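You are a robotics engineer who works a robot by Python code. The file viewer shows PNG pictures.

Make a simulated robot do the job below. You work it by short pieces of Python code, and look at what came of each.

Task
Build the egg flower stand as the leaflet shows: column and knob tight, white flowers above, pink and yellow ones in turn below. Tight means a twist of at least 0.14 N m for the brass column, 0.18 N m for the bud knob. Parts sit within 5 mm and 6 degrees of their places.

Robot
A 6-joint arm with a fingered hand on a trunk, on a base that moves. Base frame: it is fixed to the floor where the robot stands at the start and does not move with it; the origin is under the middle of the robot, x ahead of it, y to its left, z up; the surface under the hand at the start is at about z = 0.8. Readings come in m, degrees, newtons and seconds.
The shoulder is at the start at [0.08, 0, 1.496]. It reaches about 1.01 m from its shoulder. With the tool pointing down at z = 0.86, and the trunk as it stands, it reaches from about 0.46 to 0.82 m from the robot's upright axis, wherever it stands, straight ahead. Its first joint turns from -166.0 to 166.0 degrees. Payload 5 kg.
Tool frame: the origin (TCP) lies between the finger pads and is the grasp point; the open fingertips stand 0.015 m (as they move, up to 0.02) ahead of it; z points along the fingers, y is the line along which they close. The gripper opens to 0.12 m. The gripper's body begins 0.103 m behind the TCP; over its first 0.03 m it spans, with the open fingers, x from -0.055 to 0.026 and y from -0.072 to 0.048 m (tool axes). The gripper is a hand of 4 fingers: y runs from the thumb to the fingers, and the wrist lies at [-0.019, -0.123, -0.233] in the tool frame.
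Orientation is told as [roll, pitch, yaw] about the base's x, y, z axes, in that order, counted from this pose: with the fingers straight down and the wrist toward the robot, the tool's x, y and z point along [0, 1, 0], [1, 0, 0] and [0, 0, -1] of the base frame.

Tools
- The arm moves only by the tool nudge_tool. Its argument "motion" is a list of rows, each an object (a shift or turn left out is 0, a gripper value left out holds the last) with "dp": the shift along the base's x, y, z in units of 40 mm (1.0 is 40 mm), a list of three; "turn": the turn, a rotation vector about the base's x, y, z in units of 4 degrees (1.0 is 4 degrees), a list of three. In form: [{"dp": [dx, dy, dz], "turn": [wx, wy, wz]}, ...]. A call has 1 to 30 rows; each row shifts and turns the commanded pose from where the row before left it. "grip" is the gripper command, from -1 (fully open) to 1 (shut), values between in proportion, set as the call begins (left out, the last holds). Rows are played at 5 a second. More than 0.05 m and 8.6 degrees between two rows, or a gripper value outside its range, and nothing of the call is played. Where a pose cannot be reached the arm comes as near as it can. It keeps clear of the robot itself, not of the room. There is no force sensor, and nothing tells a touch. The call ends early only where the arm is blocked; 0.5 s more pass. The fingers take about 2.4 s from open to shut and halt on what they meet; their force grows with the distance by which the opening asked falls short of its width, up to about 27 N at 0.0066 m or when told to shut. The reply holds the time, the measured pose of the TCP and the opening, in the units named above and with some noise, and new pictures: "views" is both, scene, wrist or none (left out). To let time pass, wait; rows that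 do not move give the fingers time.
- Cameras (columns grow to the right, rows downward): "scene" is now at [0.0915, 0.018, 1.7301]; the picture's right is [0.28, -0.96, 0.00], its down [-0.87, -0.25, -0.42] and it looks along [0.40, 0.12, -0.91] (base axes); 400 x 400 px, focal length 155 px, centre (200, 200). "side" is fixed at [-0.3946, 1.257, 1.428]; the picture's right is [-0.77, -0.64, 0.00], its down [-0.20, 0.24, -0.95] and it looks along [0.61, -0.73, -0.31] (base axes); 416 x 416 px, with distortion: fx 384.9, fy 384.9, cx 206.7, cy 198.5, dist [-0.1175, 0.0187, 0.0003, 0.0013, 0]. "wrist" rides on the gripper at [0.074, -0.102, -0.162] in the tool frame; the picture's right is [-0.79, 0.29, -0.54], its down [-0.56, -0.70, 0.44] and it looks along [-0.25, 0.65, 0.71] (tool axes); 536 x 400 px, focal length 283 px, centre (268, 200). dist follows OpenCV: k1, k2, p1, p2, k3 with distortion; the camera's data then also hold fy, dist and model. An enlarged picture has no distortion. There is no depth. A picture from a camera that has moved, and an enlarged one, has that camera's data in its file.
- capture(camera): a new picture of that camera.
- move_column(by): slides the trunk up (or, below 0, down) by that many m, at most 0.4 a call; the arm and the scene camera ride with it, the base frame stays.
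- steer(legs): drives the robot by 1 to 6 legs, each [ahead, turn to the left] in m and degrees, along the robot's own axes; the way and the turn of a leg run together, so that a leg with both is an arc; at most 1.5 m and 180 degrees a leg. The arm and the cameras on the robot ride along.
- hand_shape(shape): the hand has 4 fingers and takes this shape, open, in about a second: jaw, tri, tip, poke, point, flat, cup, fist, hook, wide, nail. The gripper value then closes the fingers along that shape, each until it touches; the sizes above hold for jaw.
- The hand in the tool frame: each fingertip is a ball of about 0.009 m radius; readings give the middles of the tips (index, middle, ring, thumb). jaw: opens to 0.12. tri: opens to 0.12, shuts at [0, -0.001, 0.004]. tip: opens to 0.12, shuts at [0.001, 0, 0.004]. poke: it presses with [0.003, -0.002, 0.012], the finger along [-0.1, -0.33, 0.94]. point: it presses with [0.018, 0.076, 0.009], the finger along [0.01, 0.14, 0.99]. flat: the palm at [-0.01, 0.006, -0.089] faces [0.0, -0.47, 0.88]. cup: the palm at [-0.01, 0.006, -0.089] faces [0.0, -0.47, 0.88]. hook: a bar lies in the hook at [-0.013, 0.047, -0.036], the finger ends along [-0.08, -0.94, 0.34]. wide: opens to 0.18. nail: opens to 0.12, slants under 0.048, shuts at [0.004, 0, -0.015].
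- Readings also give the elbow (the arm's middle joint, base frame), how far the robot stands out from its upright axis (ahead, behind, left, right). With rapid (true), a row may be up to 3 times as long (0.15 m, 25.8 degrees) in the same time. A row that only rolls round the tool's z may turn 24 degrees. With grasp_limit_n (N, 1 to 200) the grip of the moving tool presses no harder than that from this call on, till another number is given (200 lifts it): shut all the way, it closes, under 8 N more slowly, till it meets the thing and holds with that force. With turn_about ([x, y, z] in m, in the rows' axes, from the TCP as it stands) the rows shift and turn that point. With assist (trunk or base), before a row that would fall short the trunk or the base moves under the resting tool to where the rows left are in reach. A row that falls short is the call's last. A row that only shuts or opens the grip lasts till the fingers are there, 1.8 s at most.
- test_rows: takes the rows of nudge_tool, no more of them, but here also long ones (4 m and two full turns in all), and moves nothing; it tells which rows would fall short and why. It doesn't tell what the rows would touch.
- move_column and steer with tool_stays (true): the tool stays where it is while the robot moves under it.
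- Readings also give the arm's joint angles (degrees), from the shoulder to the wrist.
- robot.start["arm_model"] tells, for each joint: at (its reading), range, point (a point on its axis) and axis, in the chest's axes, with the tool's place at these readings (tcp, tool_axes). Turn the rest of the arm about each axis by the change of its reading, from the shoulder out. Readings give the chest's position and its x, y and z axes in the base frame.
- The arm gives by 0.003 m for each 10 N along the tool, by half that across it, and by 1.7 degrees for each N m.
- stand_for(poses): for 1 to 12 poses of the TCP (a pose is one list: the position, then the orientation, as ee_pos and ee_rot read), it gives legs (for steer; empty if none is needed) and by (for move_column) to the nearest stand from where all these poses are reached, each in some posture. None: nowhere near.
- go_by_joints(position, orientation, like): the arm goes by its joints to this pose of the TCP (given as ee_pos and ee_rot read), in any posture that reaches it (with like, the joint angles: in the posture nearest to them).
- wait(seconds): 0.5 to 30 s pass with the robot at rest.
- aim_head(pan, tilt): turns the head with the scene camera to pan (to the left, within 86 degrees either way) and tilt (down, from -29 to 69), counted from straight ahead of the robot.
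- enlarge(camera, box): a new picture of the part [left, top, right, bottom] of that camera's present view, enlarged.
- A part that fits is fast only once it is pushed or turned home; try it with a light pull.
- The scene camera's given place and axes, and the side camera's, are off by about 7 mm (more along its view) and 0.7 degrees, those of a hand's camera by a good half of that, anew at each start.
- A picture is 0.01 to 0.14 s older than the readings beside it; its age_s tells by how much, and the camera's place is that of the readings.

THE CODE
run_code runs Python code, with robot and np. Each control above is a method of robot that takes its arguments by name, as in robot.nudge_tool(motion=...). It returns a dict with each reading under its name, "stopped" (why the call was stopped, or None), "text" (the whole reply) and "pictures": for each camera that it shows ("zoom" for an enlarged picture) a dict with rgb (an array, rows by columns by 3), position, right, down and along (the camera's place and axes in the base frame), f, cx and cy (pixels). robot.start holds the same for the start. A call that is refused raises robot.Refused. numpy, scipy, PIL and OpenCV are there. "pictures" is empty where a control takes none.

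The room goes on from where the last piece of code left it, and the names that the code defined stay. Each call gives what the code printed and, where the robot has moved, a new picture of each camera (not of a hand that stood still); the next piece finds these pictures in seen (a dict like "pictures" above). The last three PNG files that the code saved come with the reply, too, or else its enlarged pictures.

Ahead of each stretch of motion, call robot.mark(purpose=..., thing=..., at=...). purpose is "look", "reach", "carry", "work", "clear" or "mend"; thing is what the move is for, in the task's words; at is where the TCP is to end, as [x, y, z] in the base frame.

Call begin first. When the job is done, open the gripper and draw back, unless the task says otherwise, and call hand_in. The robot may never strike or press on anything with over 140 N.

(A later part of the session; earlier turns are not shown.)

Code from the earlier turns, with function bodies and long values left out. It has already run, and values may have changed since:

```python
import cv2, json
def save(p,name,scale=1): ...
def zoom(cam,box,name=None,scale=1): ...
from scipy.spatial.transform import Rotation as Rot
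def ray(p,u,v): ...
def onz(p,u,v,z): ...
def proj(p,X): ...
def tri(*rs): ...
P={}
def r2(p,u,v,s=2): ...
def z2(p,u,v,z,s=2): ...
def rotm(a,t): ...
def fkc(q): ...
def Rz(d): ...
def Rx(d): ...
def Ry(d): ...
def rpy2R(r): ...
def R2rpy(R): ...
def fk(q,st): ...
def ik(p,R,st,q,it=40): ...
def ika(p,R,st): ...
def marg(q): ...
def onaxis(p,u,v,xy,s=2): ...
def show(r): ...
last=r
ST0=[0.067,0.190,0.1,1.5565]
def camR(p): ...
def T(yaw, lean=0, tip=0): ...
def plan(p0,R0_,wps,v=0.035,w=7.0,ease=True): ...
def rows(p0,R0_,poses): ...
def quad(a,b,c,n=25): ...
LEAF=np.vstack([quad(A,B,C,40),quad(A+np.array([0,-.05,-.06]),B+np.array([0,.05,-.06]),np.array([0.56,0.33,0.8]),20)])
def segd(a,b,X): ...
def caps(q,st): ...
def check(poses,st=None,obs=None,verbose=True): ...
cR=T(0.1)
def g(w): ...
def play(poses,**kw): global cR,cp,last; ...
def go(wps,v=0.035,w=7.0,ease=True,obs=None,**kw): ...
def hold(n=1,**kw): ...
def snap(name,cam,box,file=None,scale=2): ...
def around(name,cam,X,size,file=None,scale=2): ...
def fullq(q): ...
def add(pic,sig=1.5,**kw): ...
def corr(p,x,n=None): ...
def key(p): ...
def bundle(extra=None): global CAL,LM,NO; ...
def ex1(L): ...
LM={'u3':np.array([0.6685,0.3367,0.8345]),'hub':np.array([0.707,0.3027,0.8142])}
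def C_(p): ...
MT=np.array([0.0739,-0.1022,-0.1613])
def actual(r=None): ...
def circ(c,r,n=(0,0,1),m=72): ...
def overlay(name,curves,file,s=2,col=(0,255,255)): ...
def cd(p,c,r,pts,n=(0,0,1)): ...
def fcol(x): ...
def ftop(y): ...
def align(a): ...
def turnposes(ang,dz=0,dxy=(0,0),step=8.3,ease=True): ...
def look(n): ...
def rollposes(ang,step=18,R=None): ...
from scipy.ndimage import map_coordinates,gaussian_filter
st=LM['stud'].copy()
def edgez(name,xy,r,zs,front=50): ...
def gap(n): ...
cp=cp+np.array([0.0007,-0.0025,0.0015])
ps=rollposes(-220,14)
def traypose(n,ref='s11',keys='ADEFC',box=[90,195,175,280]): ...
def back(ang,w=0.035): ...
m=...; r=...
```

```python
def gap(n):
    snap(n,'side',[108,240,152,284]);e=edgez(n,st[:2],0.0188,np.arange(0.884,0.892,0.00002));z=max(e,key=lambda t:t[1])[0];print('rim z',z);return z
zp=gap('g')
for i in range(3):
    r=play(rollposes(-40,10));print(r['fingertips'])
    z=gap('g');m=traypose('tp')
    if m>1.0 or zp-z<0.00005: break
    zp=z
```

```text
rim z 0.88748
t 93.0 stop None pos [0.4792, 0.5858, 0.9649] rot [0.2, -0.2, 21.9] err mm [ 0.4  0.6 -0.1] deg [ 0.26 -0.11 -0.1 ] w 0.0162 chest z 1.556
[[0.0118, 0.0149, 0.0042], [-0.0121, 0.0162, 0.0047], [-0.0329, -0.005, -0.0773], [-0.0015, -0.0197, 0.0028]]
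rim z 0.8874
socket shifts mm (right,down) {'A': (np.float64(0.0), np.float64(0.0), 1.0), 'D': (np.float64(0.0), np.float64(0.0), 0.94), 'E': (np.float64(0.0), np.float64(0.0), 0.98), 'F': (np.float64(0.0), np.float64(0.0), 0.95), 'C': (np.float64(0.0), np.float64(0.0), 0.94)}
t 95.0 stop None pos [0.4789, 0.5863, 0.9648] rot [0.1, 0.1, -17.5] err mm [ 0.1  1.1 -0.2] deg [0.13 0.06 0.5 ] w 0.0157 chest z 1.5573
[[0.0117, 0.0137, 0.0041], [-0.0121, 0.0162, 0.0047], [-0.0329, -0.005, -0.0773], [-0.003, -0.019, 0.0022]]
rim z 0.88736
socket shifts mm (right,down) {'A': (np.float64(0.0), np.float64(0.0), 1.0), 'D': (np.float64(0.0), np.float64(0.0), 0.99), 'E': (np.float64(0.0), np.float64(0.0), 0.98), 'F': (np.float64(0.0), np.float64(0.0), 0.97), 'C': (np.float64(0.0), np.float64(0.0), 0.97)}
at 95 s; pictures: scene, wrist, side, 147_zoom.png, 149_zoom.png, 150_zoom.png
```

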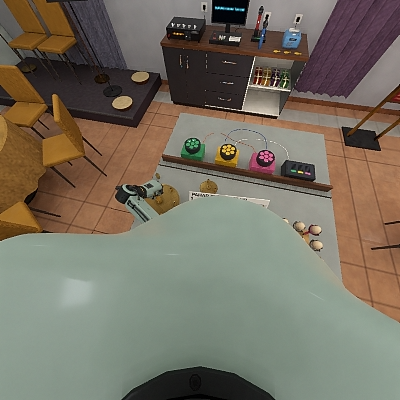

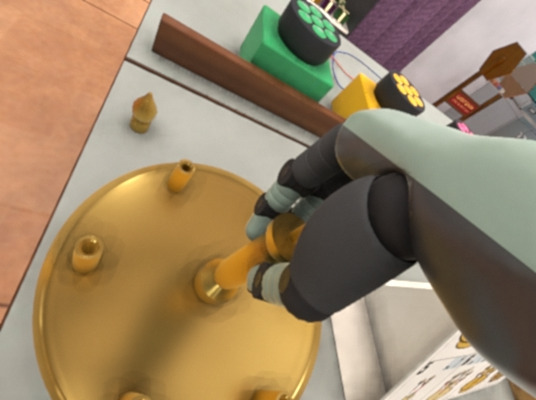

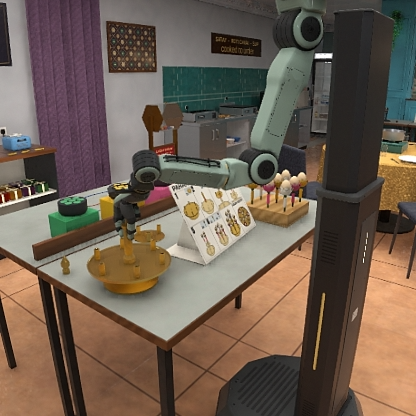

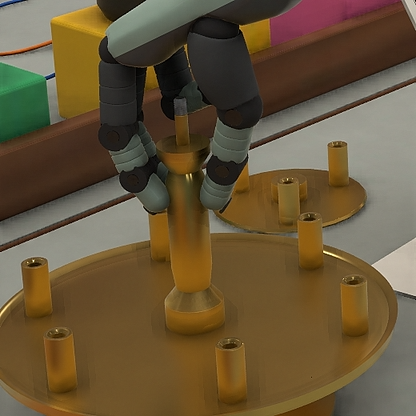

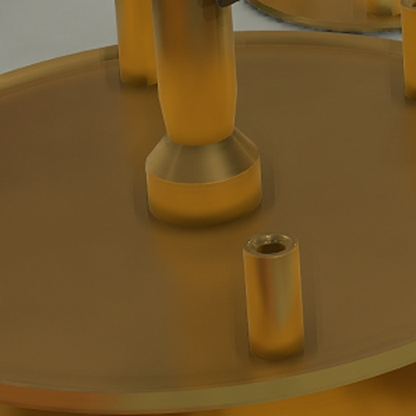

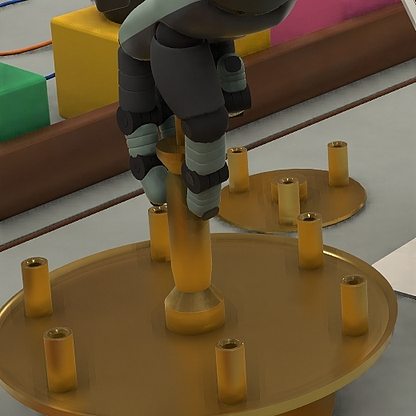

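```python
def yawerr():
    a,R=actual();return np.degrees(Rot.from_matrix(R@cR.T).as_rotvec()).round(2)
print('loaded',yawerr(),last['joint angles'])
robot.mark(purpose='clear',thing='brass column',at=[0.479,0.585,1.07])
r=hold(1,grip=g(0.05));print('free',yawerr(),last['joint angles'])
gap('g')
# plan small-tray pick
hub=LM['hub'];print(hub,[np.degrees(np.arctan2(*(LM[k]-hub)[[1,0]])).round(1) for k in ['u1','u2','u3']],[np.degrees(np.arctan2(*(LM[k]-st)[[1,0]])).round(1) for k in 'ABCDEF'])
for z in (1.556,1.52,1.49):
  for yaw in range(-120,121,15):
    sol=[q for q in ika(np.array([hub[0],hub[1],0.82]),T(yaw),ST0[:3]+[z]) if q[4]<0]
    if sol:
        cs=caps(sol[0],ST0[:3]+[z]);d={k:round(segd(a,b,LEAF)-r_,3) for k,(a,b,r_) in cs.items()};k=min(d,key=d.get);print(z,yaw,sol[0].round(),k,d[k])
```

```text
loaded [0.08 0.06 0.49] [-63.0, 11.8, 0.0, 90.0, -36.4, -93.8, 75.5]
t 97.2 stop None pos [0.4787, 0.585, 0.9651] rot [0.2, 0.1, -18.1] err mm [-0.1 -0.2  0.1] deg [ 0.22  0.03 -0.1 ] w 0.0504 chest z 1.556
free [ 0.22  0.08 -0.05] [-63.0, 12.1, 0.0, 89.7, -36.5, -94.1, 76.0]
rim z 0.8873
[0.6987 0.308  0.8225] [np.float64(18.5), np.float64(-100.8), np.float64(138.3)] [np.float64(32.4), np.float64(-27.6), np.float64(-87.5), np.float64(-147.5), np.float64(152.4), np.float64(92.7)]
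1.556 -75 [-25.  37.  24. -38. -72. 116.] fore 0.011
1.556 -60 [-24.  26.  43. -39. -70.  98.] fore -0.02
1.556 -45 [-23.  20.  54. -38. -64.  83.] fore -0.035
1.556 -30 [-20.  15.  61. -34. -55.  65.] fore -0.044
1.556 -15 [-17.  12.  65. -26. -47.  45.] fore -0.048
1.556 0 [-13.  11.  66. -12. -42.  19.] fore -0.05
1.556 15 [ -9.  12.  66.   6. -41.  -9.] fore -0.048
1.556 30 [ -5.  14.  63.  21. -44. -36.] fore -0.046
1.556 45 [ -2.  18.  57.  32. -50. -58.] fore -0.038
1.556 60 [ -0.  23.  48.  38. -57. -77.] fore -0.025
1.556 75 [  1.  31.  34.  41. -62. -94.] fore -0.002
1.52 -90 [-24.  41.  22. -34. -82. 125.] fore 0.02
1.52 -75 [-25.  30.  43. -37. -83. 108.] fore -0.018
1.52 -60 [-24.  23.  55. -38. -77.  93.] fore -0.036
1.52 -45 [-23.  18.  63. -36. -70.  78.] fore -0.046
1.52 -30 [-20.  13.  69. -32. -61.  61.] fore -0.052
1.52 -15 [-17.  11.  73. -23. -54.  41.] fore -0.053
1.52 0 [-13.  10.  75. -10. -49.  17.] fore -0.052
1.52 15 [ -9.  10.  74.   5. -47.  -8.] fore -0.05
1.52 30 [ -5.  12.  71.  19. -51. -33.] fore -0.053
1.52 45 [ -2.  16.  66.  29. -57. -54.] fore -0.048
1.52 60 [ -0.  21.  59.  35. -64. -71.] fore -0.041
1.52 75 [  1.  27.  49.  38. -70. -87.] fore -0.025
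1.52 90 [   1.   36.   33.   39.  -74. -103.] fore 0.002
1.49 -90 [-24.  35.  39. -33. -92. 118.] fore -0.013
1.49 -75 [-25.  28.  53. -36. -88. 104.] fore -0.036
1.49 -60 [-24.  22.  63. -37. -82.  89.] fore -0.048
1.49 -45 [-23.  17.  70. -35. -74.  74.] fore -0.052
1.49 -30 [-20.  13.  76. -31. -66.  57.] fore -0.052
1.49 -15 [-17.  10.  79. -22. -59.  38.] fore -0.053
1.49 0 [-13.   9.  81. -10. -54.  16.] fore -0.052
1.49 15 [ -9.   9.  80.   5. -53.  -8.] fore -0.051
1.49 30 [ -5.  11.  78.  18. -56. -31.] fore -0.052
1.49 45 [ -2.  15.  73.  28. -62. -51.] fore -0.05
1.49 60 [ -0.  19.  66.  34. -69. -68.] fore -0.052
1.49 75 [  1.  25.  57.  37. -75. -83.] fore -0.041
1.49 90 [  1.  32.  45.  38. -80. -98.] fore -0.023
1.49 105 [  -0.   42.   27.   36.  -82. -114.] fore 0.013
at 97 s; pictures: scene, wrist, side, 155_zoom.png
```

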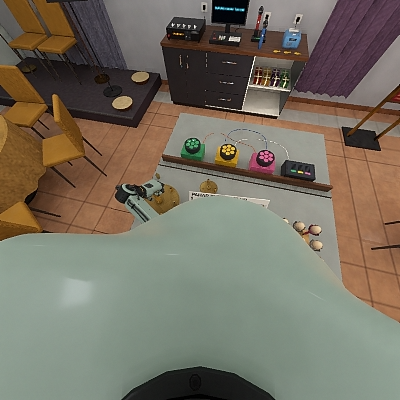

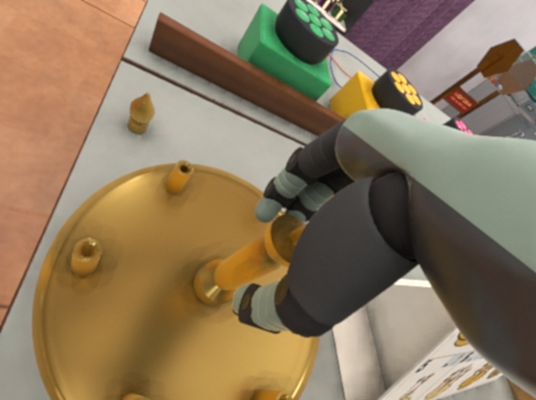

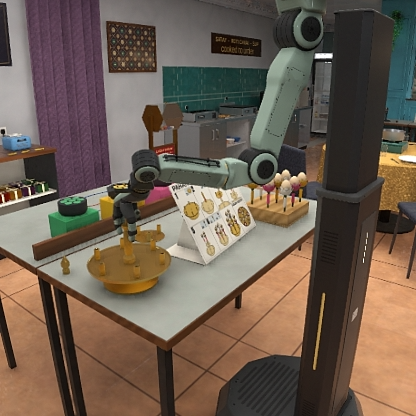

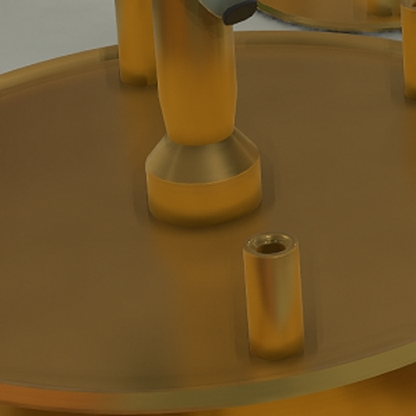

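```python
Bc=np.array([0.509,0.373,1.064]);Br=np.array([0.571,-0.040,1.066])
LEAF=np.vstack([quad(Bc,Br,np.array([0.366,0.34,0.803]),50),quad(Bc+np.array([0,-.05,-.06]),Br+np.array([0,.05,-.06]),np.array([0.56,0.33,0.8]),20)])
def clr(p,R,st,obs=LEAF):
    sol=[q for q in ika(p,R,st) if q[4]<0]
    if not sol or marg(sol[0])<2 or sol[0][2]<24: return None
    cs=caps(sol[0],st);d={k:round(float(segd(a,b,obs)-r_),3) for k,(a,b,r_) in cs.items()};k=min(d,key=d.get);return d[k],k,sol[0].round()
for bx in (0.067,0.12,0.16,0.2):
  for name,yaw,off in [('b',79.2,0.023),('b',-41.7,0.023),('a',99,0),('a',-61.7,0),('a',-141,0),('tip',-71,0),('tip',109,0),('tip',-131,0),('c',-100.8,-0.02)]:
    p=np.array([hub[0],hub[1],0.82])-off*T(yaw)[:,1]
    best=None
    for z in np.arange(1.556,1.38,-0.02):
        c=clr(p,T(yaw),[bx,0.19,0.1,z])
        if c and (best is None or c[0]>best[1][0]): best=(round(z,3),c)
    print(bx,name,yaw,best)
```

```text
0.067 b 79.2 (np.float64(1.556), (0.0, 'fore', array([   3.,   33.,   31.,   41.,  -65., -101.])))
0.067 b -41.7 (np.float64(1.556), (-0.046, 'fore', array([-25.,  17.,  58., -38., -64.,  80.])))
0.067 a 99 (np.float64(1.496), (-0.002, 'fore', array([   0.,   38.,   33.,   37.,  -80., -108.])))
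0.067 a -61.7 (np.float64(1.556), (-0.021, 'fore', array([-24.,  27.,  42., -39., -71., 100.])))
0.067 a -141 None
0.067 tip -71 (np.float64(1.556), (-0.003, 'fore', array([-25.,  33.,  31., -39., -73., 110.])))
0.067 tip 109 (np.float64(1.476), (0.005, 'fore', array([  -1.,   42.,   29.,   35.,  -85., -116.])))
0.067 tip -131 (np.float64(1.396), (-0.016, 'fore', array([ -20.,   48.,   31.,  -18., -111.,  149.])))
0.067 c -100.8 (np.float64(1.496), (0.004, 'fore', array([-22.,  40.,  30., -30., -92., 128.])))
0.12 b 79.2 (np.float64(1.556), (-0.023, 'fore', array([  3.,  20.,  53.,  39., -72., -94.])))
0.12 b -41.7 (np.float64(1.556), (-0.051, 'fore', array([-28.,   9.,  69., -37., -68.,  81.])))
0.12 a 99 (np.float64(1.556), (0.016, 'fore', array([   0.,   31.,   35.,   38.,  -76., -112.])))
0.12 a -61.7 (np.float64(1.556), (-0.033, 'fore', array([-27.,  17.,  58., -38., -77.,  98.])))
0.12 a -141 (np.float64(1.456), (0.007, 'fore', array([ -20.,   42.,   33.,  -12., -110.,  160.])))
0.12 tip -71 (np.float64(1.556), (-0.023, 'fore', array([-27.,  21.,  52., -37., -81., 107.])))
0.12 tip 109 (np.float64(1.536), (0.019, 'fore', array([  -1.,   34.,   34.,   35.,  -82., -118.])))
0.12 tip -131 (np.float64(1.476), (0.015, 'fore', array([ -21.,   41.,   32.,  -17., -105.,  153.])))
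0.12 c -100.8 (np.float64(1.556), (0.025, 'fore', array([-24.,  34.,  29., -30., -87., 133.])))
0.16 b 79.2 (np.float64(1.556), (-0.032, 'fore', array([  4.,  13.,  64.,  38., -75., -92.])))
0.16 b -41.7 (np.float64(1.556), (-0.05, 'fore', array([-31.,   4.,  76., -37., -71.,  82.])))
0.16 a 99 (np.float64(1.556), (-0.007, 'fore', array([   0.,   21.,   51.,   37.,  -82., -108.])))
0.16 a -61.7 (np.float64(1.556), (-0.038, 'fore', array([-29.,  11.,  66., -38., -81.,  99.])))
0.16 a -141 (np.float64(1.516), (0.044, 'fore', array([ -21.,   39.,   28.,  -11., -102.,  163.])))
0.16 tip -71 (np.float64(1.556), (-0.031, 'fore', array([-30.,  15.,  62., -36., -85., 107.])))
0.16 tip 109 (np.float64(1.556), (0.01, 'fore', array([  -1.,   26.,   44.,   35.,  -84., -116.])))
0.16 tip -131 (np.float64(1.516), (0.023, 'fore', array([ -23.,   35.,   36.,  -16., -104.,  155.])))
0.16 c -100.8 (np.float64(1.556), (0.0, 'fore', array([-26.,  24.,  47., -29., -95., 130.])))
0.2 b 79.2 (np.float64(1.556), (-0.038, 'fore', array([  4.,   7.,  72.,  38., -77., -91.])))
0.2 b -41.7 (np.float64(1.476), (-0.051, 'fore', array([-34.,  -3.,  97., -36., -85.,  76.])))
0.2 a 99 (np.float64(1.556), (-0.02, 'fore', array([   0.,   14.,   62.,   37.,  -84., -105.])))
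0.2 a -61.7 (np.float64(1.556), (-0.042, 'fore', array([-32.,   6.,  73., -37., -84., 100.])))
0.2 a -141 (np.float64(1.556), (0.059, 'fore', array([ -23.,   33.,   31.,  -10., -100.,  165.])))
0.2 tip -71 (np.float64(1.556), (-0.036, 'fore', array([-32.,   9.,  69., -36., -88., 108.])))
0.2 tip 109 (np.float64(1.556), (-0.008, 'fore', array([  -1.,   18.,   57.,   35.,  -88., -113.])))
0.2 tip -131 (np.float64(1.556), (0.04, 'fore', array([ -25.,   30.,   37.,  -15., -101.,  157.])))
0.2 c -100.8 (np.float64(1.556), (-0.013, 'fore', array([-28.,  17.,  58., -28., -99., 130.])))
at 97 s; pictures: none, as the robot has not moved
```

```python
res=[]
for name,yaw0,off,tips,leans in [('b',79.2,0.023,(0,-7,-13),(0,-8,-15)),('b',-41.7,0.023,(0,-13),(0,8,15)),('b',-161.5,0.023,(0,-13),(0,-8,8)),('tip',-71,0,(0,-5),(0,10,20,30)),('tip',49,0,(0,-5),(0,-10,-20,-30)),('tip',109,0,(0,-5),(0,-10,-20))]:
  for tp in tips:
    for ln in leans:
      R=T(yaw0,ln,tp);p=np.array([hub[0],hub[1],0.82-off*np.sin(np.radians(tp))*2])-off*T(yaw0)[:,1]
      for bx in (0.067,0.12,0.17):
        best=None
        for z in np.arange(1.556,1.36,-0.02):
            c=clr(p,R,[bx,0.19,0.1,z])
            if c: best=(round(z,3),c);break
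        if best: res.append((best[1][0],name,yaw0,ln,tp,bx,float(best[0]),best[1][1],best[1][2]))
res.sort(key=lambda t:-t[0])
for t in res[:45]: print(t)
print(T(79.2,-8,-13))
```

```text
(0.059, 'tip', 109, -10, 0, 0.17, 1.556, 'fore', array([  -2.,   36.,   24.,   33.,  -83., -114.]))
(0.051, 'b', 79.2, -15, -13, 0.12, 1.556, 'fore', array([ -1.,  37.,  27.,  28., -75., -84.]))
(0.042, 'tip', 109, -10, -5, 0.17, 1.556, 'fore', array([  -4.,   32.,   34.,   29.,  -85., -109.]))
(0.038, 'b', 79.2, -8, -13, 0.067, 1.536, 'fore', array([ -2.,  40.,  27.,  27., -71., -85.]))
(0.036, 'tip', -71, 30, -5, 0.17, 1.516, 'fore', array([-26.,  37.,  28., -29., -98.,  92.]))
(0.035, 'tip', 109, -20, 0, 0.17, 1.496, 'fore', array([  -3.,   39.,   27.,   30.,  -95., -104.]))
(0.033, 'tip', 109, 0, -5, 0.12, 1.556, 'fore', array([  -3.,   34.,   32.,   31.,  -77., -116.]))
(0.032, 'tip', 109, -10, 0, 0.12, 1.496, 'fore', array([  -2.,   42.,   25.,   32.,  -88., -111.]))
(0.025, 'tip', -71, 20, 0, 0.17, 1.556, 'fore', array([-28.,  31.,  34., -33., -91., 100.]))
(0.024, 'tip', -71, 20, -5, 0.17, 1.556, 'fore', array([-26.,  29.,  39., -29., -92.,  97.]))
(0.022, 'tip', 109, -20, -5, 0.17, 1.496, 'fore', array([  -5.,   36.,   34.,   27.,  -97., -101.]))
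(0.02, 'tip', -71, 20, 0, 0.12, 1.516, 'fore', array([-26.,  38.,  28., -34., -91.,  98.]))
(0.019, 'tip', 109, 0, 0, 0.12, 1.536, 'fore', array([  -1.,   34.,   34.,   35.,  -82., -118.]))
(0.018, 'tip', -71, 20, -5, 0.12, 1.516, 'fore', array([-24.,  36.,  33., -30., -92.,  94.]))
(0.018, 'tip', 109, 0, -5, 0.067, 1.496, 'fore', array([  -3.,   41.,   28.,   31.,  -81., -114.]))
(0.017, 'b', 79.2, -15, -7, 0.12, 1.536, 'fore', array([  1.,  33.,  36.,  33., -80., -85.]))
(0.017, 'tip', 109, -10, -5, 0.12, 1.496, 'fore', array([  -4.,   38.,   34.,   28.,  -90., -107.]))
(0.016, 'b', 79.2, 0, -13, 0.067, 1.556, 'fore', array([ -3.,  31.,  41.,  25., -68., -85.]))
(0.016, 'b', -41.7, 15, -13, 0.067, 1.556, 'fore', array([-22.,  33.,  37., -29., -74.,  70.]))
(0.015, 'b', 79.2, -8, -13, 0.12, 1.556, 'fore', array([ -2.,  27.,  47.,  26., -77., -82.]))
(0.012, 'b', 79.2, -15, 0, 0.12, 1.536, 'fore', array([  4.,  34.,  31.,  39., -78., -92.]))
(0.012, 'b', 79.2, -15, -13, 0.067, 1.476, 'fore', array([ -1.,  42.,  33.,  27., -85., -80.]))
(0.012, 'b', 79.2, -15, -13, 0.17, 1.556, 'fore', array([ -1.,  23.,  51.,  27., -85., -79.]))
(0.01, 'tip', -71, 10, 0, 0.067, 1.516, 'fore', array([-24.,  40.,  26., -36., -82., 103.]))
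(0.01, 'tip', -71, 30, 0, 0.12, 1.456, 'fore', array([ -26.,   44.,   25.,  -34., -101.,   90.]))
(0.01, 'tip', -71, 10, -5, 0.12, 1.556, 'fore', array([-24.,  29.,  40., -31., -84., 100.]))
(0.01, 'tip', -71, 30, -5, 0.12, 1.456, 'fore', array([ -24.,   43.,   28.,  -30., -102.,   88.]))
(0.009, 'tip', -71, 10, 0, 0.12, 1.556, 'fore', array([-27.,  31.,  35., -36., -83., 104.]))
(0.009, 'tip', -71, 10, -5, 0.067, 1.516, 'fore', array([-22.,  38.,  32., -32., -83.,  98.]))
(0.008, 'b', 79.2, 0, -7, 0.067, 1.556, 'fore', array([  0.,  31.,  38.,  32., -67., -92.]))
(0.008, 'b', 79.2, -8, -7, 0.067, 1.516, 'fore', array([  1.,  36.,  35.,  32., -76., -87.]))
(0.008, 'b', 79.2, -8, -7, 0.12, 1.556, 'fore', array([  1.,  27.,  45.,  32., -76., -87.]))
(0.008, 'tip', 109, -20, -5, 0.12, 1.436, 'fore', array([  -5.,   45.,   28.,   27.,  -99., -100.]))
(0.005, 'tip', -71, 20, 0, 0.067, 1.456, 'fore', array([-24.,  46.,  24., -35., -93.,  94.]))
(0.005, 'tip', 109, 0, 0, 0.067, 1.476, 'fore', array([  -1.,   42.,   29.,   35.,  -85., -116.]))
(0.004, 'b', 79.2, -15, -7, 0.067, 1.476, 'fore', array([  1.,  41.,  31.,  32., -83., -83.]))
(0.004, 'b', 79.2, -15, -7, 0.17, 1.556, 'fore', array([  1.,  23.,  50.,  32., -83., -83.]))
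(0.004, 'tip', -71, 30, 0, 0.17, 1.496, 'fore', array([ -28.,   34.,   36.,  -33., -103.,   91.]))
(0.004, 'tip', -71, 20, -5, 0.067, 1.456, 'fore', array([-22.,  44.,  28., -31., -94.,  91.]))
(0.004, 'tip', 109, 0, 0, 0.17, 1.556, 'fore', array([  -1.,   23.,   48.,   35.,  -86., -115.]))
(0.003, 'tip', 49, -30, -5, 0.12, 1.536, 'fore', array([  5.,  34.,  26.,  46., -71., -66.]))
(0.001, 'b', 79.2, -8, 0, 0.067, 1.516, 'fore', array([  4.,  38.,  29.,  40., -74., -94.]))
(0.001, 'tip', 109, -10, 0, 0.067, 1.416, 'fore', array([  -2.,   49.,   24.,   32.,  -94., -107.]))
(0.001, 'tip', 109, 0, -5, 0.17, 1.556, 'fore', array([  -3.,   21.,   53.,   31.,  -85., -111.]))
(0.0, 'b', 79.2, 0, 0, 0.067, 1.556, 'fore', array([   3.,   33.,   31.,   41.,  -65., -101.]))
[[-0.9727  0.1518 -0.1754]
 [ 0.1856  0.963  -0.1956]
 [ 0.1392 -0.2228 -0.9649]]
at 97 s; pictures: none, as the robot has not moved
```

```python
snap('arm','side',[110,110,300,300])
q=fullq(last['joint angles']);p_,R_,pts,axs=fk(q,ST0)
def line(a,b,n=60): return np.linspace(a,b,n)
f0=pts[4]-axs[3]*0.34
cur=[line(f0,pts[4]),line(pts[1],pts[2]),pts[2],pts[4],line(Bc,Br)]
for t in (0.05,0.12,0.2,0.28): cur.append(circ(pts[4]-axs[3]*t,0.055,axs[3]))
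overlay('arm',cur,'z1.png')
snap('armc','scene',[100,150,190,240]);overlay('armc',cur,'z2.png')
snap('leafw','wrist',[268,200,536,400],'z3.png')
```

```text
at 97 s; pictures: z1.png, z2.png, z3.png
```

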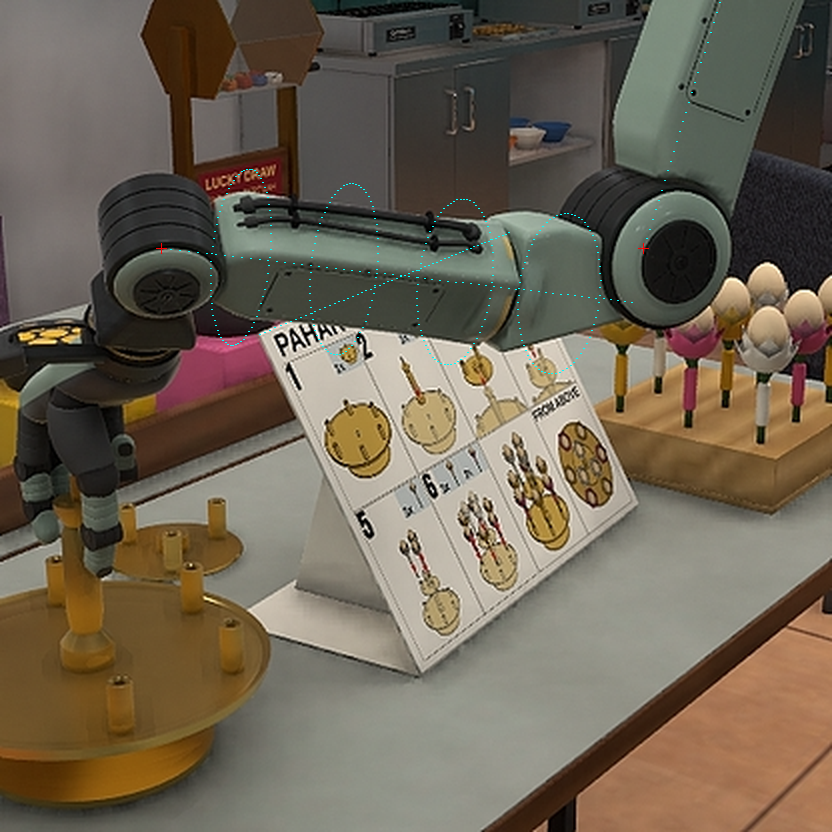

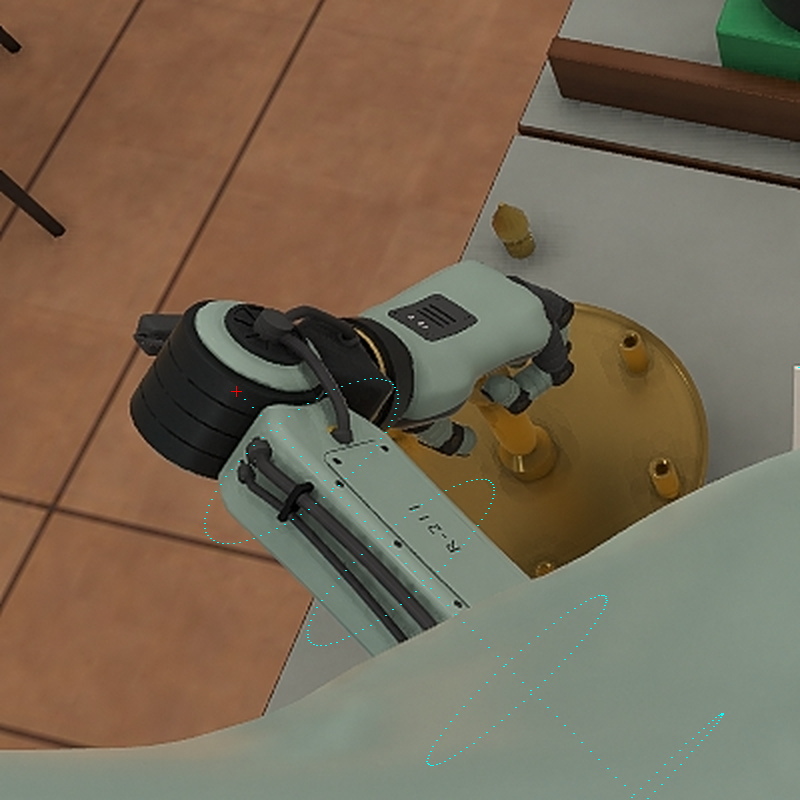

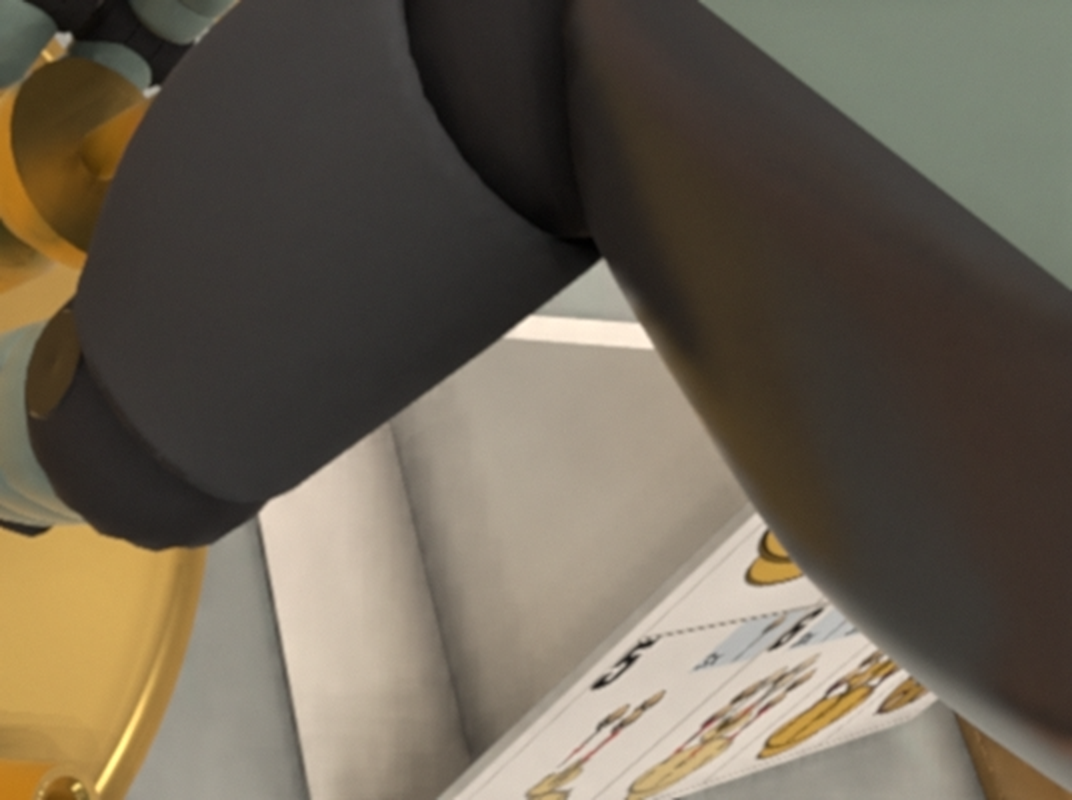

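```python
def caps(q,st):
    p,R,pts,axs=fk(q,st)
    f0=pts[4]-axs[3]*0.30
    h=lambda *x:p+R@np.array(x)
    return {'upper':(pts[1],pts[2],0.06),'elbow':(pts[2]-0.03*axs[2],pts[2]+0.03*axs[2],0.055),'fore':(f0,pts[4],0.046),'wrist':(pts[4]-0.03*axs[4],pts[4]+0.03*axs[4],0.045),
      'hand':(pts[4],h(-0.015,-0.03,-0.12),0.048),'cam':(h(0.074,-0.102,-0.162),h(0.08,-0.11,-0.18),0.025),'fing':(h(-0.015,0.04,-0.09),h(-0.015,0.03,-0.02),0.04)}
for bx in (0.12,0.13,0.14,0.15,0.16):
    for ln in (0,-4,-8): print(bx,ln,[clr(np.array([hub[0],hub[1],z]),T(109,ln),[bx,0.19,0.1,1.556]) for z in (0.819,0.86,0.9)])
r=go([(np.array([st[0],st[1],1.03]),T(-18)),(np.array([st[0]+0.01,st[1]-0.005,1.07]),T(0))],v=0.03)
```

```text
0.12 0 [None, (0.044, 'fore', array([  -1.,   31.,   43.,   35.,  -87., -114.])), (0.05, 'fore', array([  -1.,   28.,   55.,   35.,  -95., -109.]))]
0.12 -4 [None, (0.062, 'fore', array([  -1.,   36.,   34.,   34.,  -86., -114.])), (0.061, 'fore', array([  -1.,   31.,   49.,   34.,  -95., -108.]))]
0.12 -8 [None, None, (0.075, 'fore', array([  -2.,   35.,   41.,   33.,  -95., -107.]))]
0.13 0 [(0.045, 'fore', array([  -1.,   35.,   28.,   36.,  -78., -121.])), (0.037, 'fore', array([  -1.,   29.,   47.,   35.,  -89., -113.])), (0.045, 'fore', array([  -1.,   26.,   58.,   35.,  -96., -108.]))]
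0.13 -4 [None, (0.053, 'fore', array([  -1.,   33.,   39.,   34.,  -89., -112.])), (0.054, 'fore', array([  -1.,   29.,   52.,   34.,  -97., -107.]))]
0.13 -8 [None, (0.077, 'fore', array([  -2.,   38.,   28.,   33.,  -87., -113.])), (0.067, 'fore', array([  -2.,   33.,   46.,   33.,  -97., -106.]))]
0.14 0 [(0.034, 'fore', array([  -1.,   31.,   34.,   35.,  -81., -119.])), (0.032, 'fore', array([  -1.,   26.,   50.,   35.,  -90., -112.])), (0.041, 'fore', array([  -1.,   24.,   61.,   35.,  -97., -108.]))]
0.14 -4 [None, (0.045, 'fore', array([  -1.,   30.,   44.,   34.,  -90., -111.])), (0.049, 'fore', array([  -1.,   27.,   56.,   34.,  -98., -106.]))]
0.14 -8 [None, (0.064, 'fore', array([  -2.,   35.,   35.,   33.,  -89., -111.])), (0.06, 'fore', array([  -2.,   30.,   50.,   33.,  -98., -105.]))]
0.15 0 [(0.025, 'fore', array([  -1.,   28.,   40.,   35.,  -83., -117.])), (0.027, 'fore', array([  -1.,   24.,   54.,   35.,  -91., -112.])), (0.037, 'fore', array([  -1.,   22.,   64.,   35.,  -98., -107.]))]
0.15 -4 [(0.048, 'fore', array([  -1.,   33.,   30.,   34.,  -81., -117.])), (0.039, 'fore', array([  -1.,   28.,   48.,   34.,  -92., -110.])), (0.044, 'fore', array([  -1.,   25.,   59.,   34.,  -99., -105.]))]
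0.15 -8 [None, (0.054, 'fore', array([  -2.,   32.,   40.,   33.,  -91., -109.])), (0.054, 'fore', array([  -2.,   28.,   53.,   33.,  -99., -104.]))]
0.16 0 [(0.019, 'fore', array([  -1.,   26.,   44.,   35.,  -84., -116.])), (0.023, 'fore', array([  -1.,   22.,   57.,   35.,  -92., -111.])), (0.033, 'fore', array([  -1.,   21.,   66.,   35.,  -98., -106.]))]
0.16 -4 [(0.037, 'fore', array([  -1.,   30.,   36.,   34.,  -84., -115.])), (0.033, 'fore', array([  -1.,   26.,   51.,   34.,  -93., -109.])), (0.04, 'fore', array([  -1.,   23.,   62.,   34., -100., -105.]))]
0.16 -8 [None, (0.046, 'fore', array([  -2.,   29.,   45.,   33.,  -93., -108.])), (0.048, 'fore', array([  -2.,   26.,   56.,   34., -100., -103.]))]
n 7 clear (np.float64(0.145), 0, 'fing') margin 12.4 last q [-59.  11. 109. -32. -98.  49.]
t 99.0 stop None pos [0.4894, 0.5795, 1.0714] rot [0.0, 0.0, -0.2] err mm [ 0.6 -0.7  1.4] deg [ 0.   0.  -0.2] w 0.0504 chest z 1.556
at 99 s; pictures: scene, wrist, side
```

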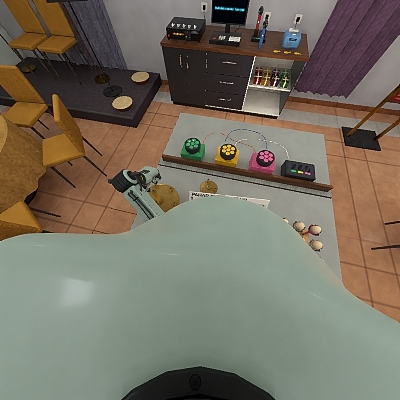

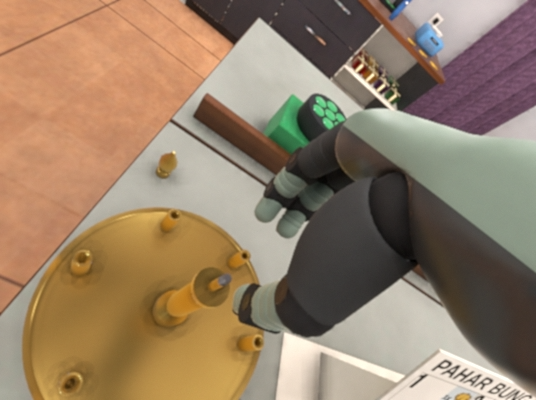

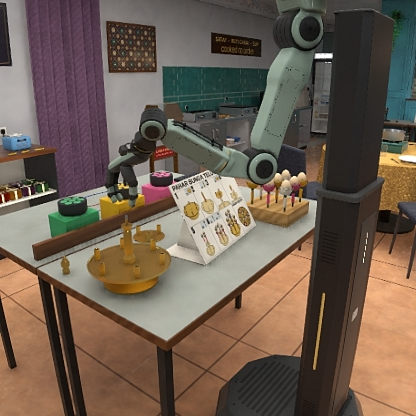

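```python
around('w12','wrist',[st[0],st[1],0.97],200,'z1.png')
around('s12','side',[st[0],st[1],0.98],66,'z2.png')
pin=np.array([st[0],st[1],0.8713+0.1552])
cur=[circ(LM[k],0.008) for k in 'ABCDEF']+[circ(pin,0.004),circ(pin-[0,0,0.0303],0.0172)]
overlay('w12',cur,'z1.png');overlay('s12',cur,'z2.png')
robot.mark(purpose='reach',thing='small upper tray',at=[0.699,0.308,0.819])
r=robot.steer(legs=[[0.072,0]]);show(r);last=r
r=robot.hand_shape(shape='tip');show(r);last=r
ST0[:]=[r['chest position'][0],r['chest position'][1],np.degrees(np.arctan2(r['chest axes'][0][1],r['chest axes'][0][0])),r['chest position'][2]]
a,R=actual();print(a,R2rpy(R),ST0,cp)
```

```text
{'stopped': None, 't': 100.5, 'ee_pos': [0.566, 0.5791, 1.0691], 'ee_rot': [-0.1, 0.1, -0.2], 'gripper_width': 0.0504, 'fingertips': [[0.0118, 0.0342, 0.0056], [-0.0113, 0.0346, 0.0054], [-0.0327, -0.0088, -0.0646], [0.0, -0.035, 0.0031]], 'joint angles': [-59.2, 11.4, 0.0, 108.9, -31.7, -98.2, 48.7], 'robot x, y, heading': [0.1415, 0.1905, 0.1], 'chest position': [0.1444, 0.1908, 1.5577], 'trunk travel left (down, up)': [-0.836, 0.004]}
{'stopped': None, 't': 101.4, 'ee_pos': [0.5632, 0.5794, 1.0711], 'ee_rot': [-0.2, 0.0, -0.4], 'gripper_width': 0.1145, 'fingertips': [[0.0014, 0.0684, 0.0038], [-0.0105, -0.0048, -0.0515], [-0.0327, -0.0088, -0.0646], [-0.0002, -0.0679, 0.003]], 'joint angles': [-59.2, 11.4, 0.0, 108.9, -31.7, -98.2, 48.7], 'robot x, y, heading': [0.1413, 0.1905, 0.1], 'chest position': [0.1387, 0.1911, 1.5567], 'trunk travel left (down, up)': [-0.836, 0.004]}
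[0.5627 0.58   1.0708] [-0.2042  0.0363 -0.3488] [0.1387, 0.1911, np.float64(0.11459140623778596), 1.5567] [0.4888 0.5802 1.07  ]
at 101 s; pictures: scene, wrist, side, z1.png, z2.png
```

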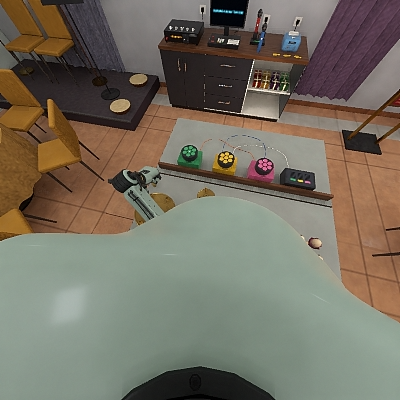

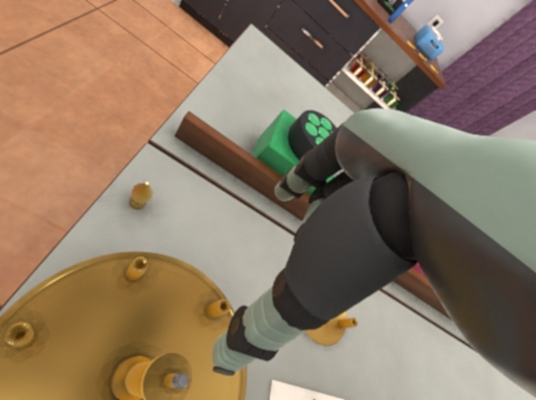

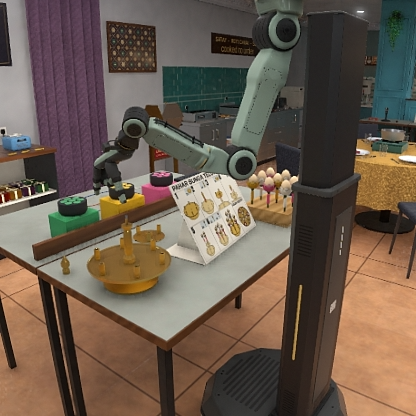

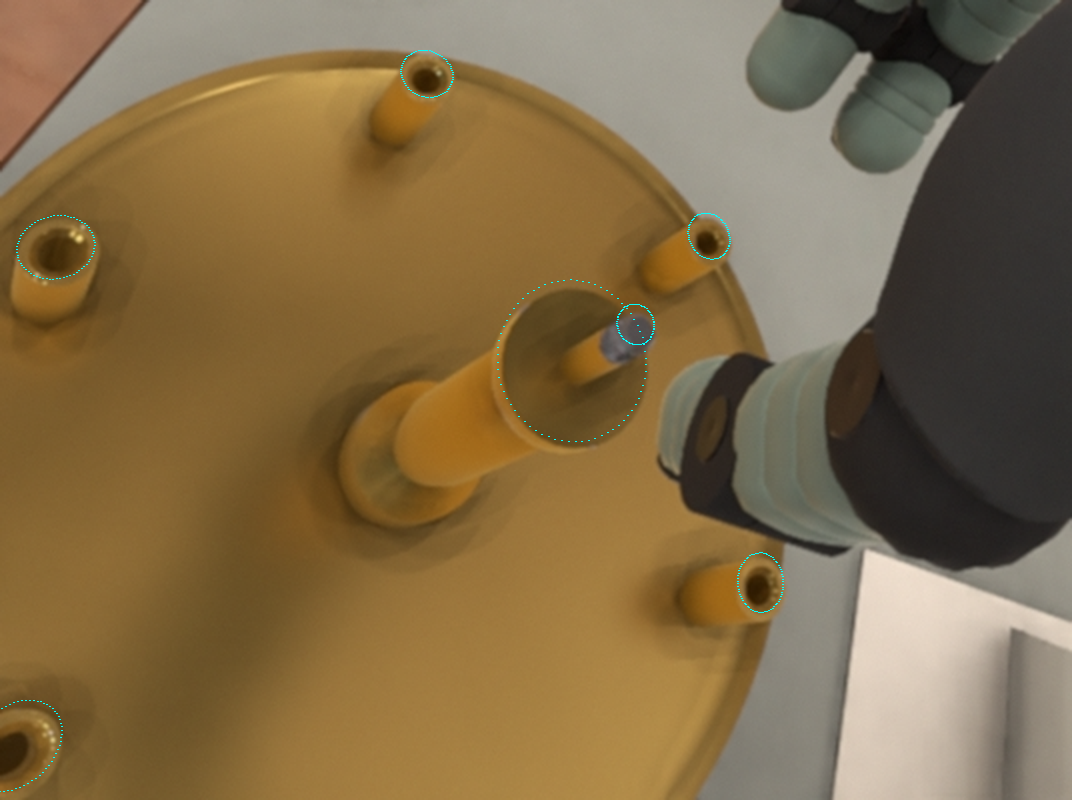

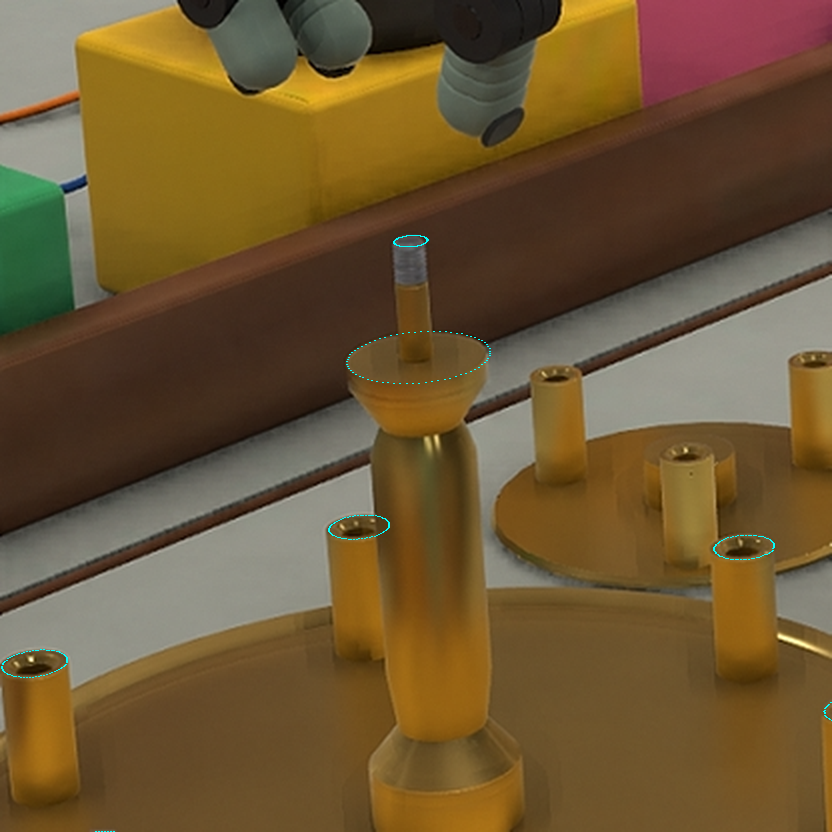

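```python
add('w12',2,A=(427,76),B=(708,239),C=(760,587),F=(57,252),pin=(637,330));add('s12',1.5,pin=(410,241))
cp=np.array([0.4888+0.0735,0.5802,1.0703]);cR=T(-0.2)
wps=[(np.array([0.64,0.49,1.06]),T(40)),(np.array([0.695,0.36,1.0]),T(85)),(np.array([hub[0],hub[1],0.92]),T(107,-1)),(np.array([hub[0],hub[1],0.865]),T(109,-1.5))]
ps=plan(cp,cR,wps,0.03,7);qs=check(ps)
print([clr(p,R,ST0)[:2] for p,R in ps])
t=robot.test_rows(motion=rows(cp,cR,ps+[(np.array([hub[0],hub[1],0.819]),T(109,-1.5))]));print(t['text'])
```

```text
n 20 clear (np.float64(0.038), 19, 'fore') margin 14.9 last q [  -1.   28.   49.   34.  -91. -111.]
[(0.162, 'fore'), (0.153, 'fore'), (0.145, 'fore'), (0.138, 'fore'), (0.131, 'fore'), (0.125, 'fore'), (0.118, 'fore'), (0.11, 'fore'), (0.102, 'fore'), (0.094, 'fore'), (0.085, 'fore'), (0.078, 'fore'), (0.071, 'fore'), (0.066, 'fore'), (0.059, 'fore'), (0.052, 'fore'), (0.047, 'fore'), (0.042, 'fore'), (0.039, 'fore'), (0.038, 'fore')]
every row is in reach
fingertips at the last pose, as now bent (base frame): [[0.677, 0.372, 0.815], [0.713, 0.307, 0.87], [0.735, 0.311, 0.883], [0.722, 0.244, 0.816]]
at 101 s; pictures: scene, wrist, side
```

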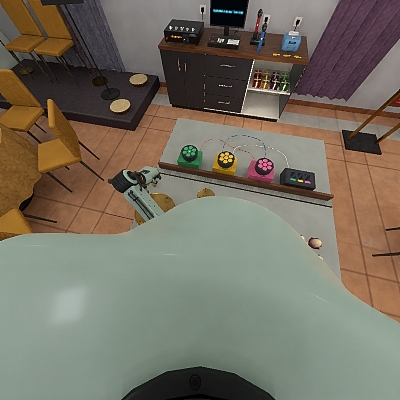

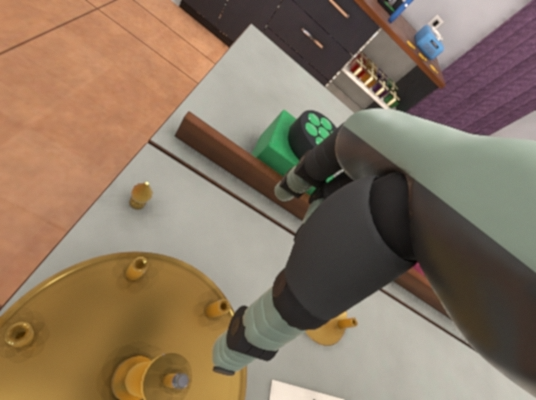

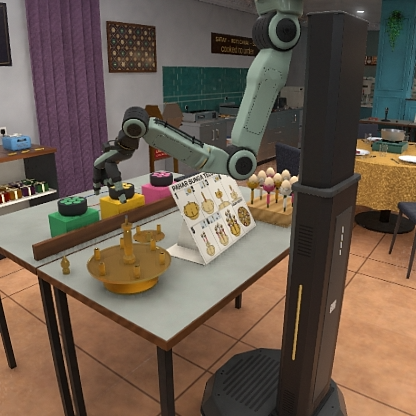

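```python
r=play(ps,grip=g(0.046));print(r['fingertips'],r['joint angles'],r['chest position'])
print(actual()[0]-cp)
around('w13','wrist',hub,150,'z1.png')
snap('s13','side',[120,150,220,250],'z2.png')
cur=[circ(LM[k],0.008) for k in ['u1','u2','u3']]+[circ(hub,0.0155)]
overlay('w13',cur,'z1.png')
```

```text
t 105.9 stop None pos [0.7017, 0.3072, 0.8641] rot [1.4, -0.1, 108.7] err mm [ 3.  -0.8 -0.9] deg [ 0.13 -0.06 -0.3 ] w 0.0465 chest z 1.5559
[[0.0006, 0.0305, 0.0051], [-0.0117, -0.0042, -0.0557], [-0.0332, -0.0078, -0.0654], [0.0004, -0.0342, 0.0034]] [-0.7, 27.3, 0.0, 49.6, 34.6, -90.9, -111.3] [0.1397, 0.1923, 1.5559]
[ 0.002  -0.0004 -0.    ]
at 106 s; pictures: scene, wrist, side, z2.png, z1.png
```

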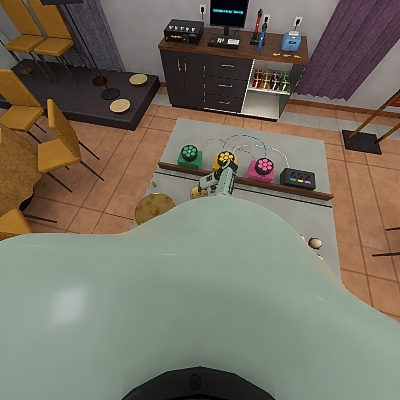

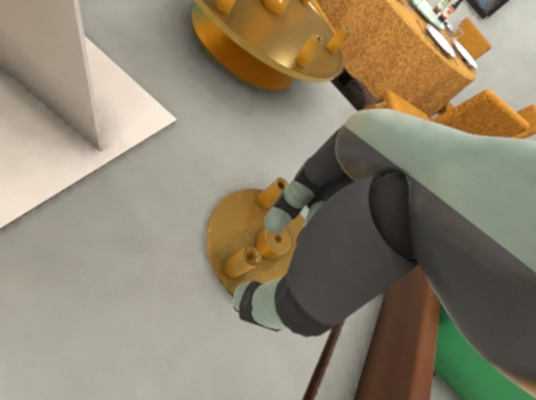

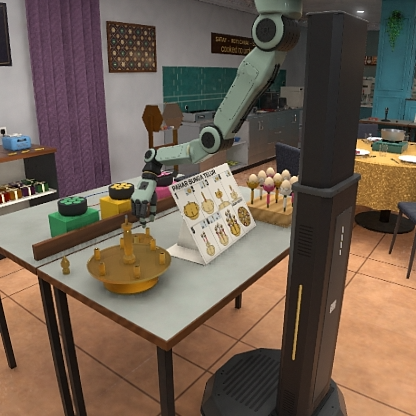

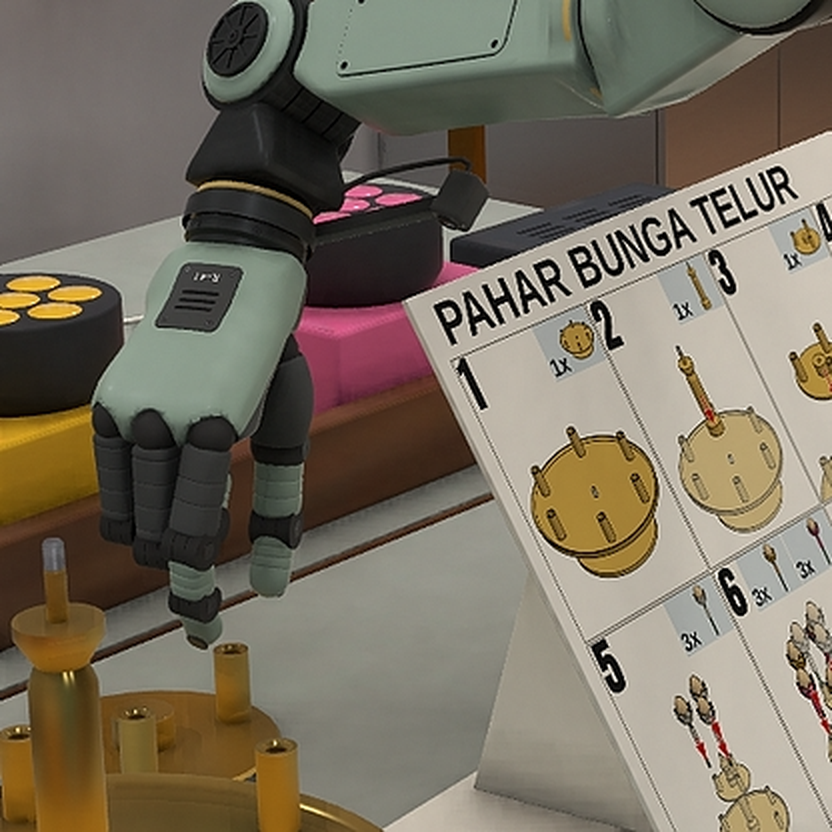

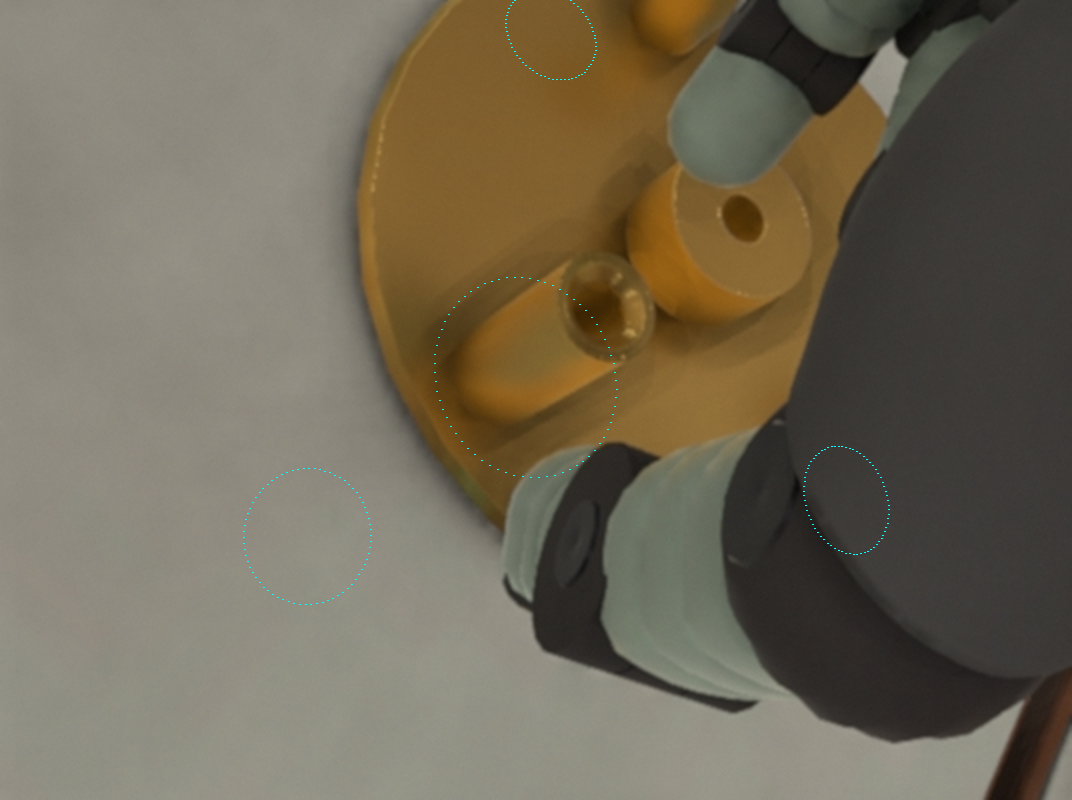

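```python
a,R=actual();print(a,hub,LM['hub'],P['w13']['position'],a+R@MT)
tips=[a+R@np.array(t) for t in last['fingertips']]
snap('s13b','side',[120,150,220,250])
overlay('s13b',cur+tips+[circ(LM[k],0.008) for k in 'BC'],'z2.png')
snap('w13b','wrist',[0,0,536,400])
overlay('w13b',cur+tips+[circ(LM[k],0.008) for k in 'ABCDEF'],'z1.png')
around('c13','scene',hub,66)
overlay('c13',cur+tips+[circ(LM[k],0.008) for k in 'ABCDEF'],'z3.png')
print({k:v for k,v in P['w13'].items() if k!='rgb'})
```

```text
[0.7008 0.3076 0.8649] [0.6987 0.308  0.8225] [0.6987 0.308  0.8225] [0.6661 0.1887 1.0286] [0.667  0.1883 1.0278]
{'position': array([0.6661, 0.1887, 1.0286]), 'right': array([0.6656, 0.53  , 0.5254]), 'down': array([ 0.7461, -0.487 , -0.4541]), 'along': array([ 0.0152,  0.6943, -0.7195]), 'f': 755.2, 'cx': 344.0, 'cy': 5.3, 'age_s': 0.138, 'cp': array([0.6987, 0.308 , 0.865 ]), 'cR': array([[-0.9452, -0.3256, -0.0248],
       [-0.3255,  0.9455, -0.0085],
       [ 0.0262, -0.    , -0.9997]]), 'ee': ([0.7017, 0.3072, 0.8641], [1.4, -0.1, 108.7]), 'q': [-0.7, 27.3, 0.0, 49.6, 34.6, -90.9, -111.3], 'chest': [0.1397, 0.1923, 1.5559], 'cam': 'wrist'}
at 106 s; pictures: z2.png, z1.png, z3.png
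```

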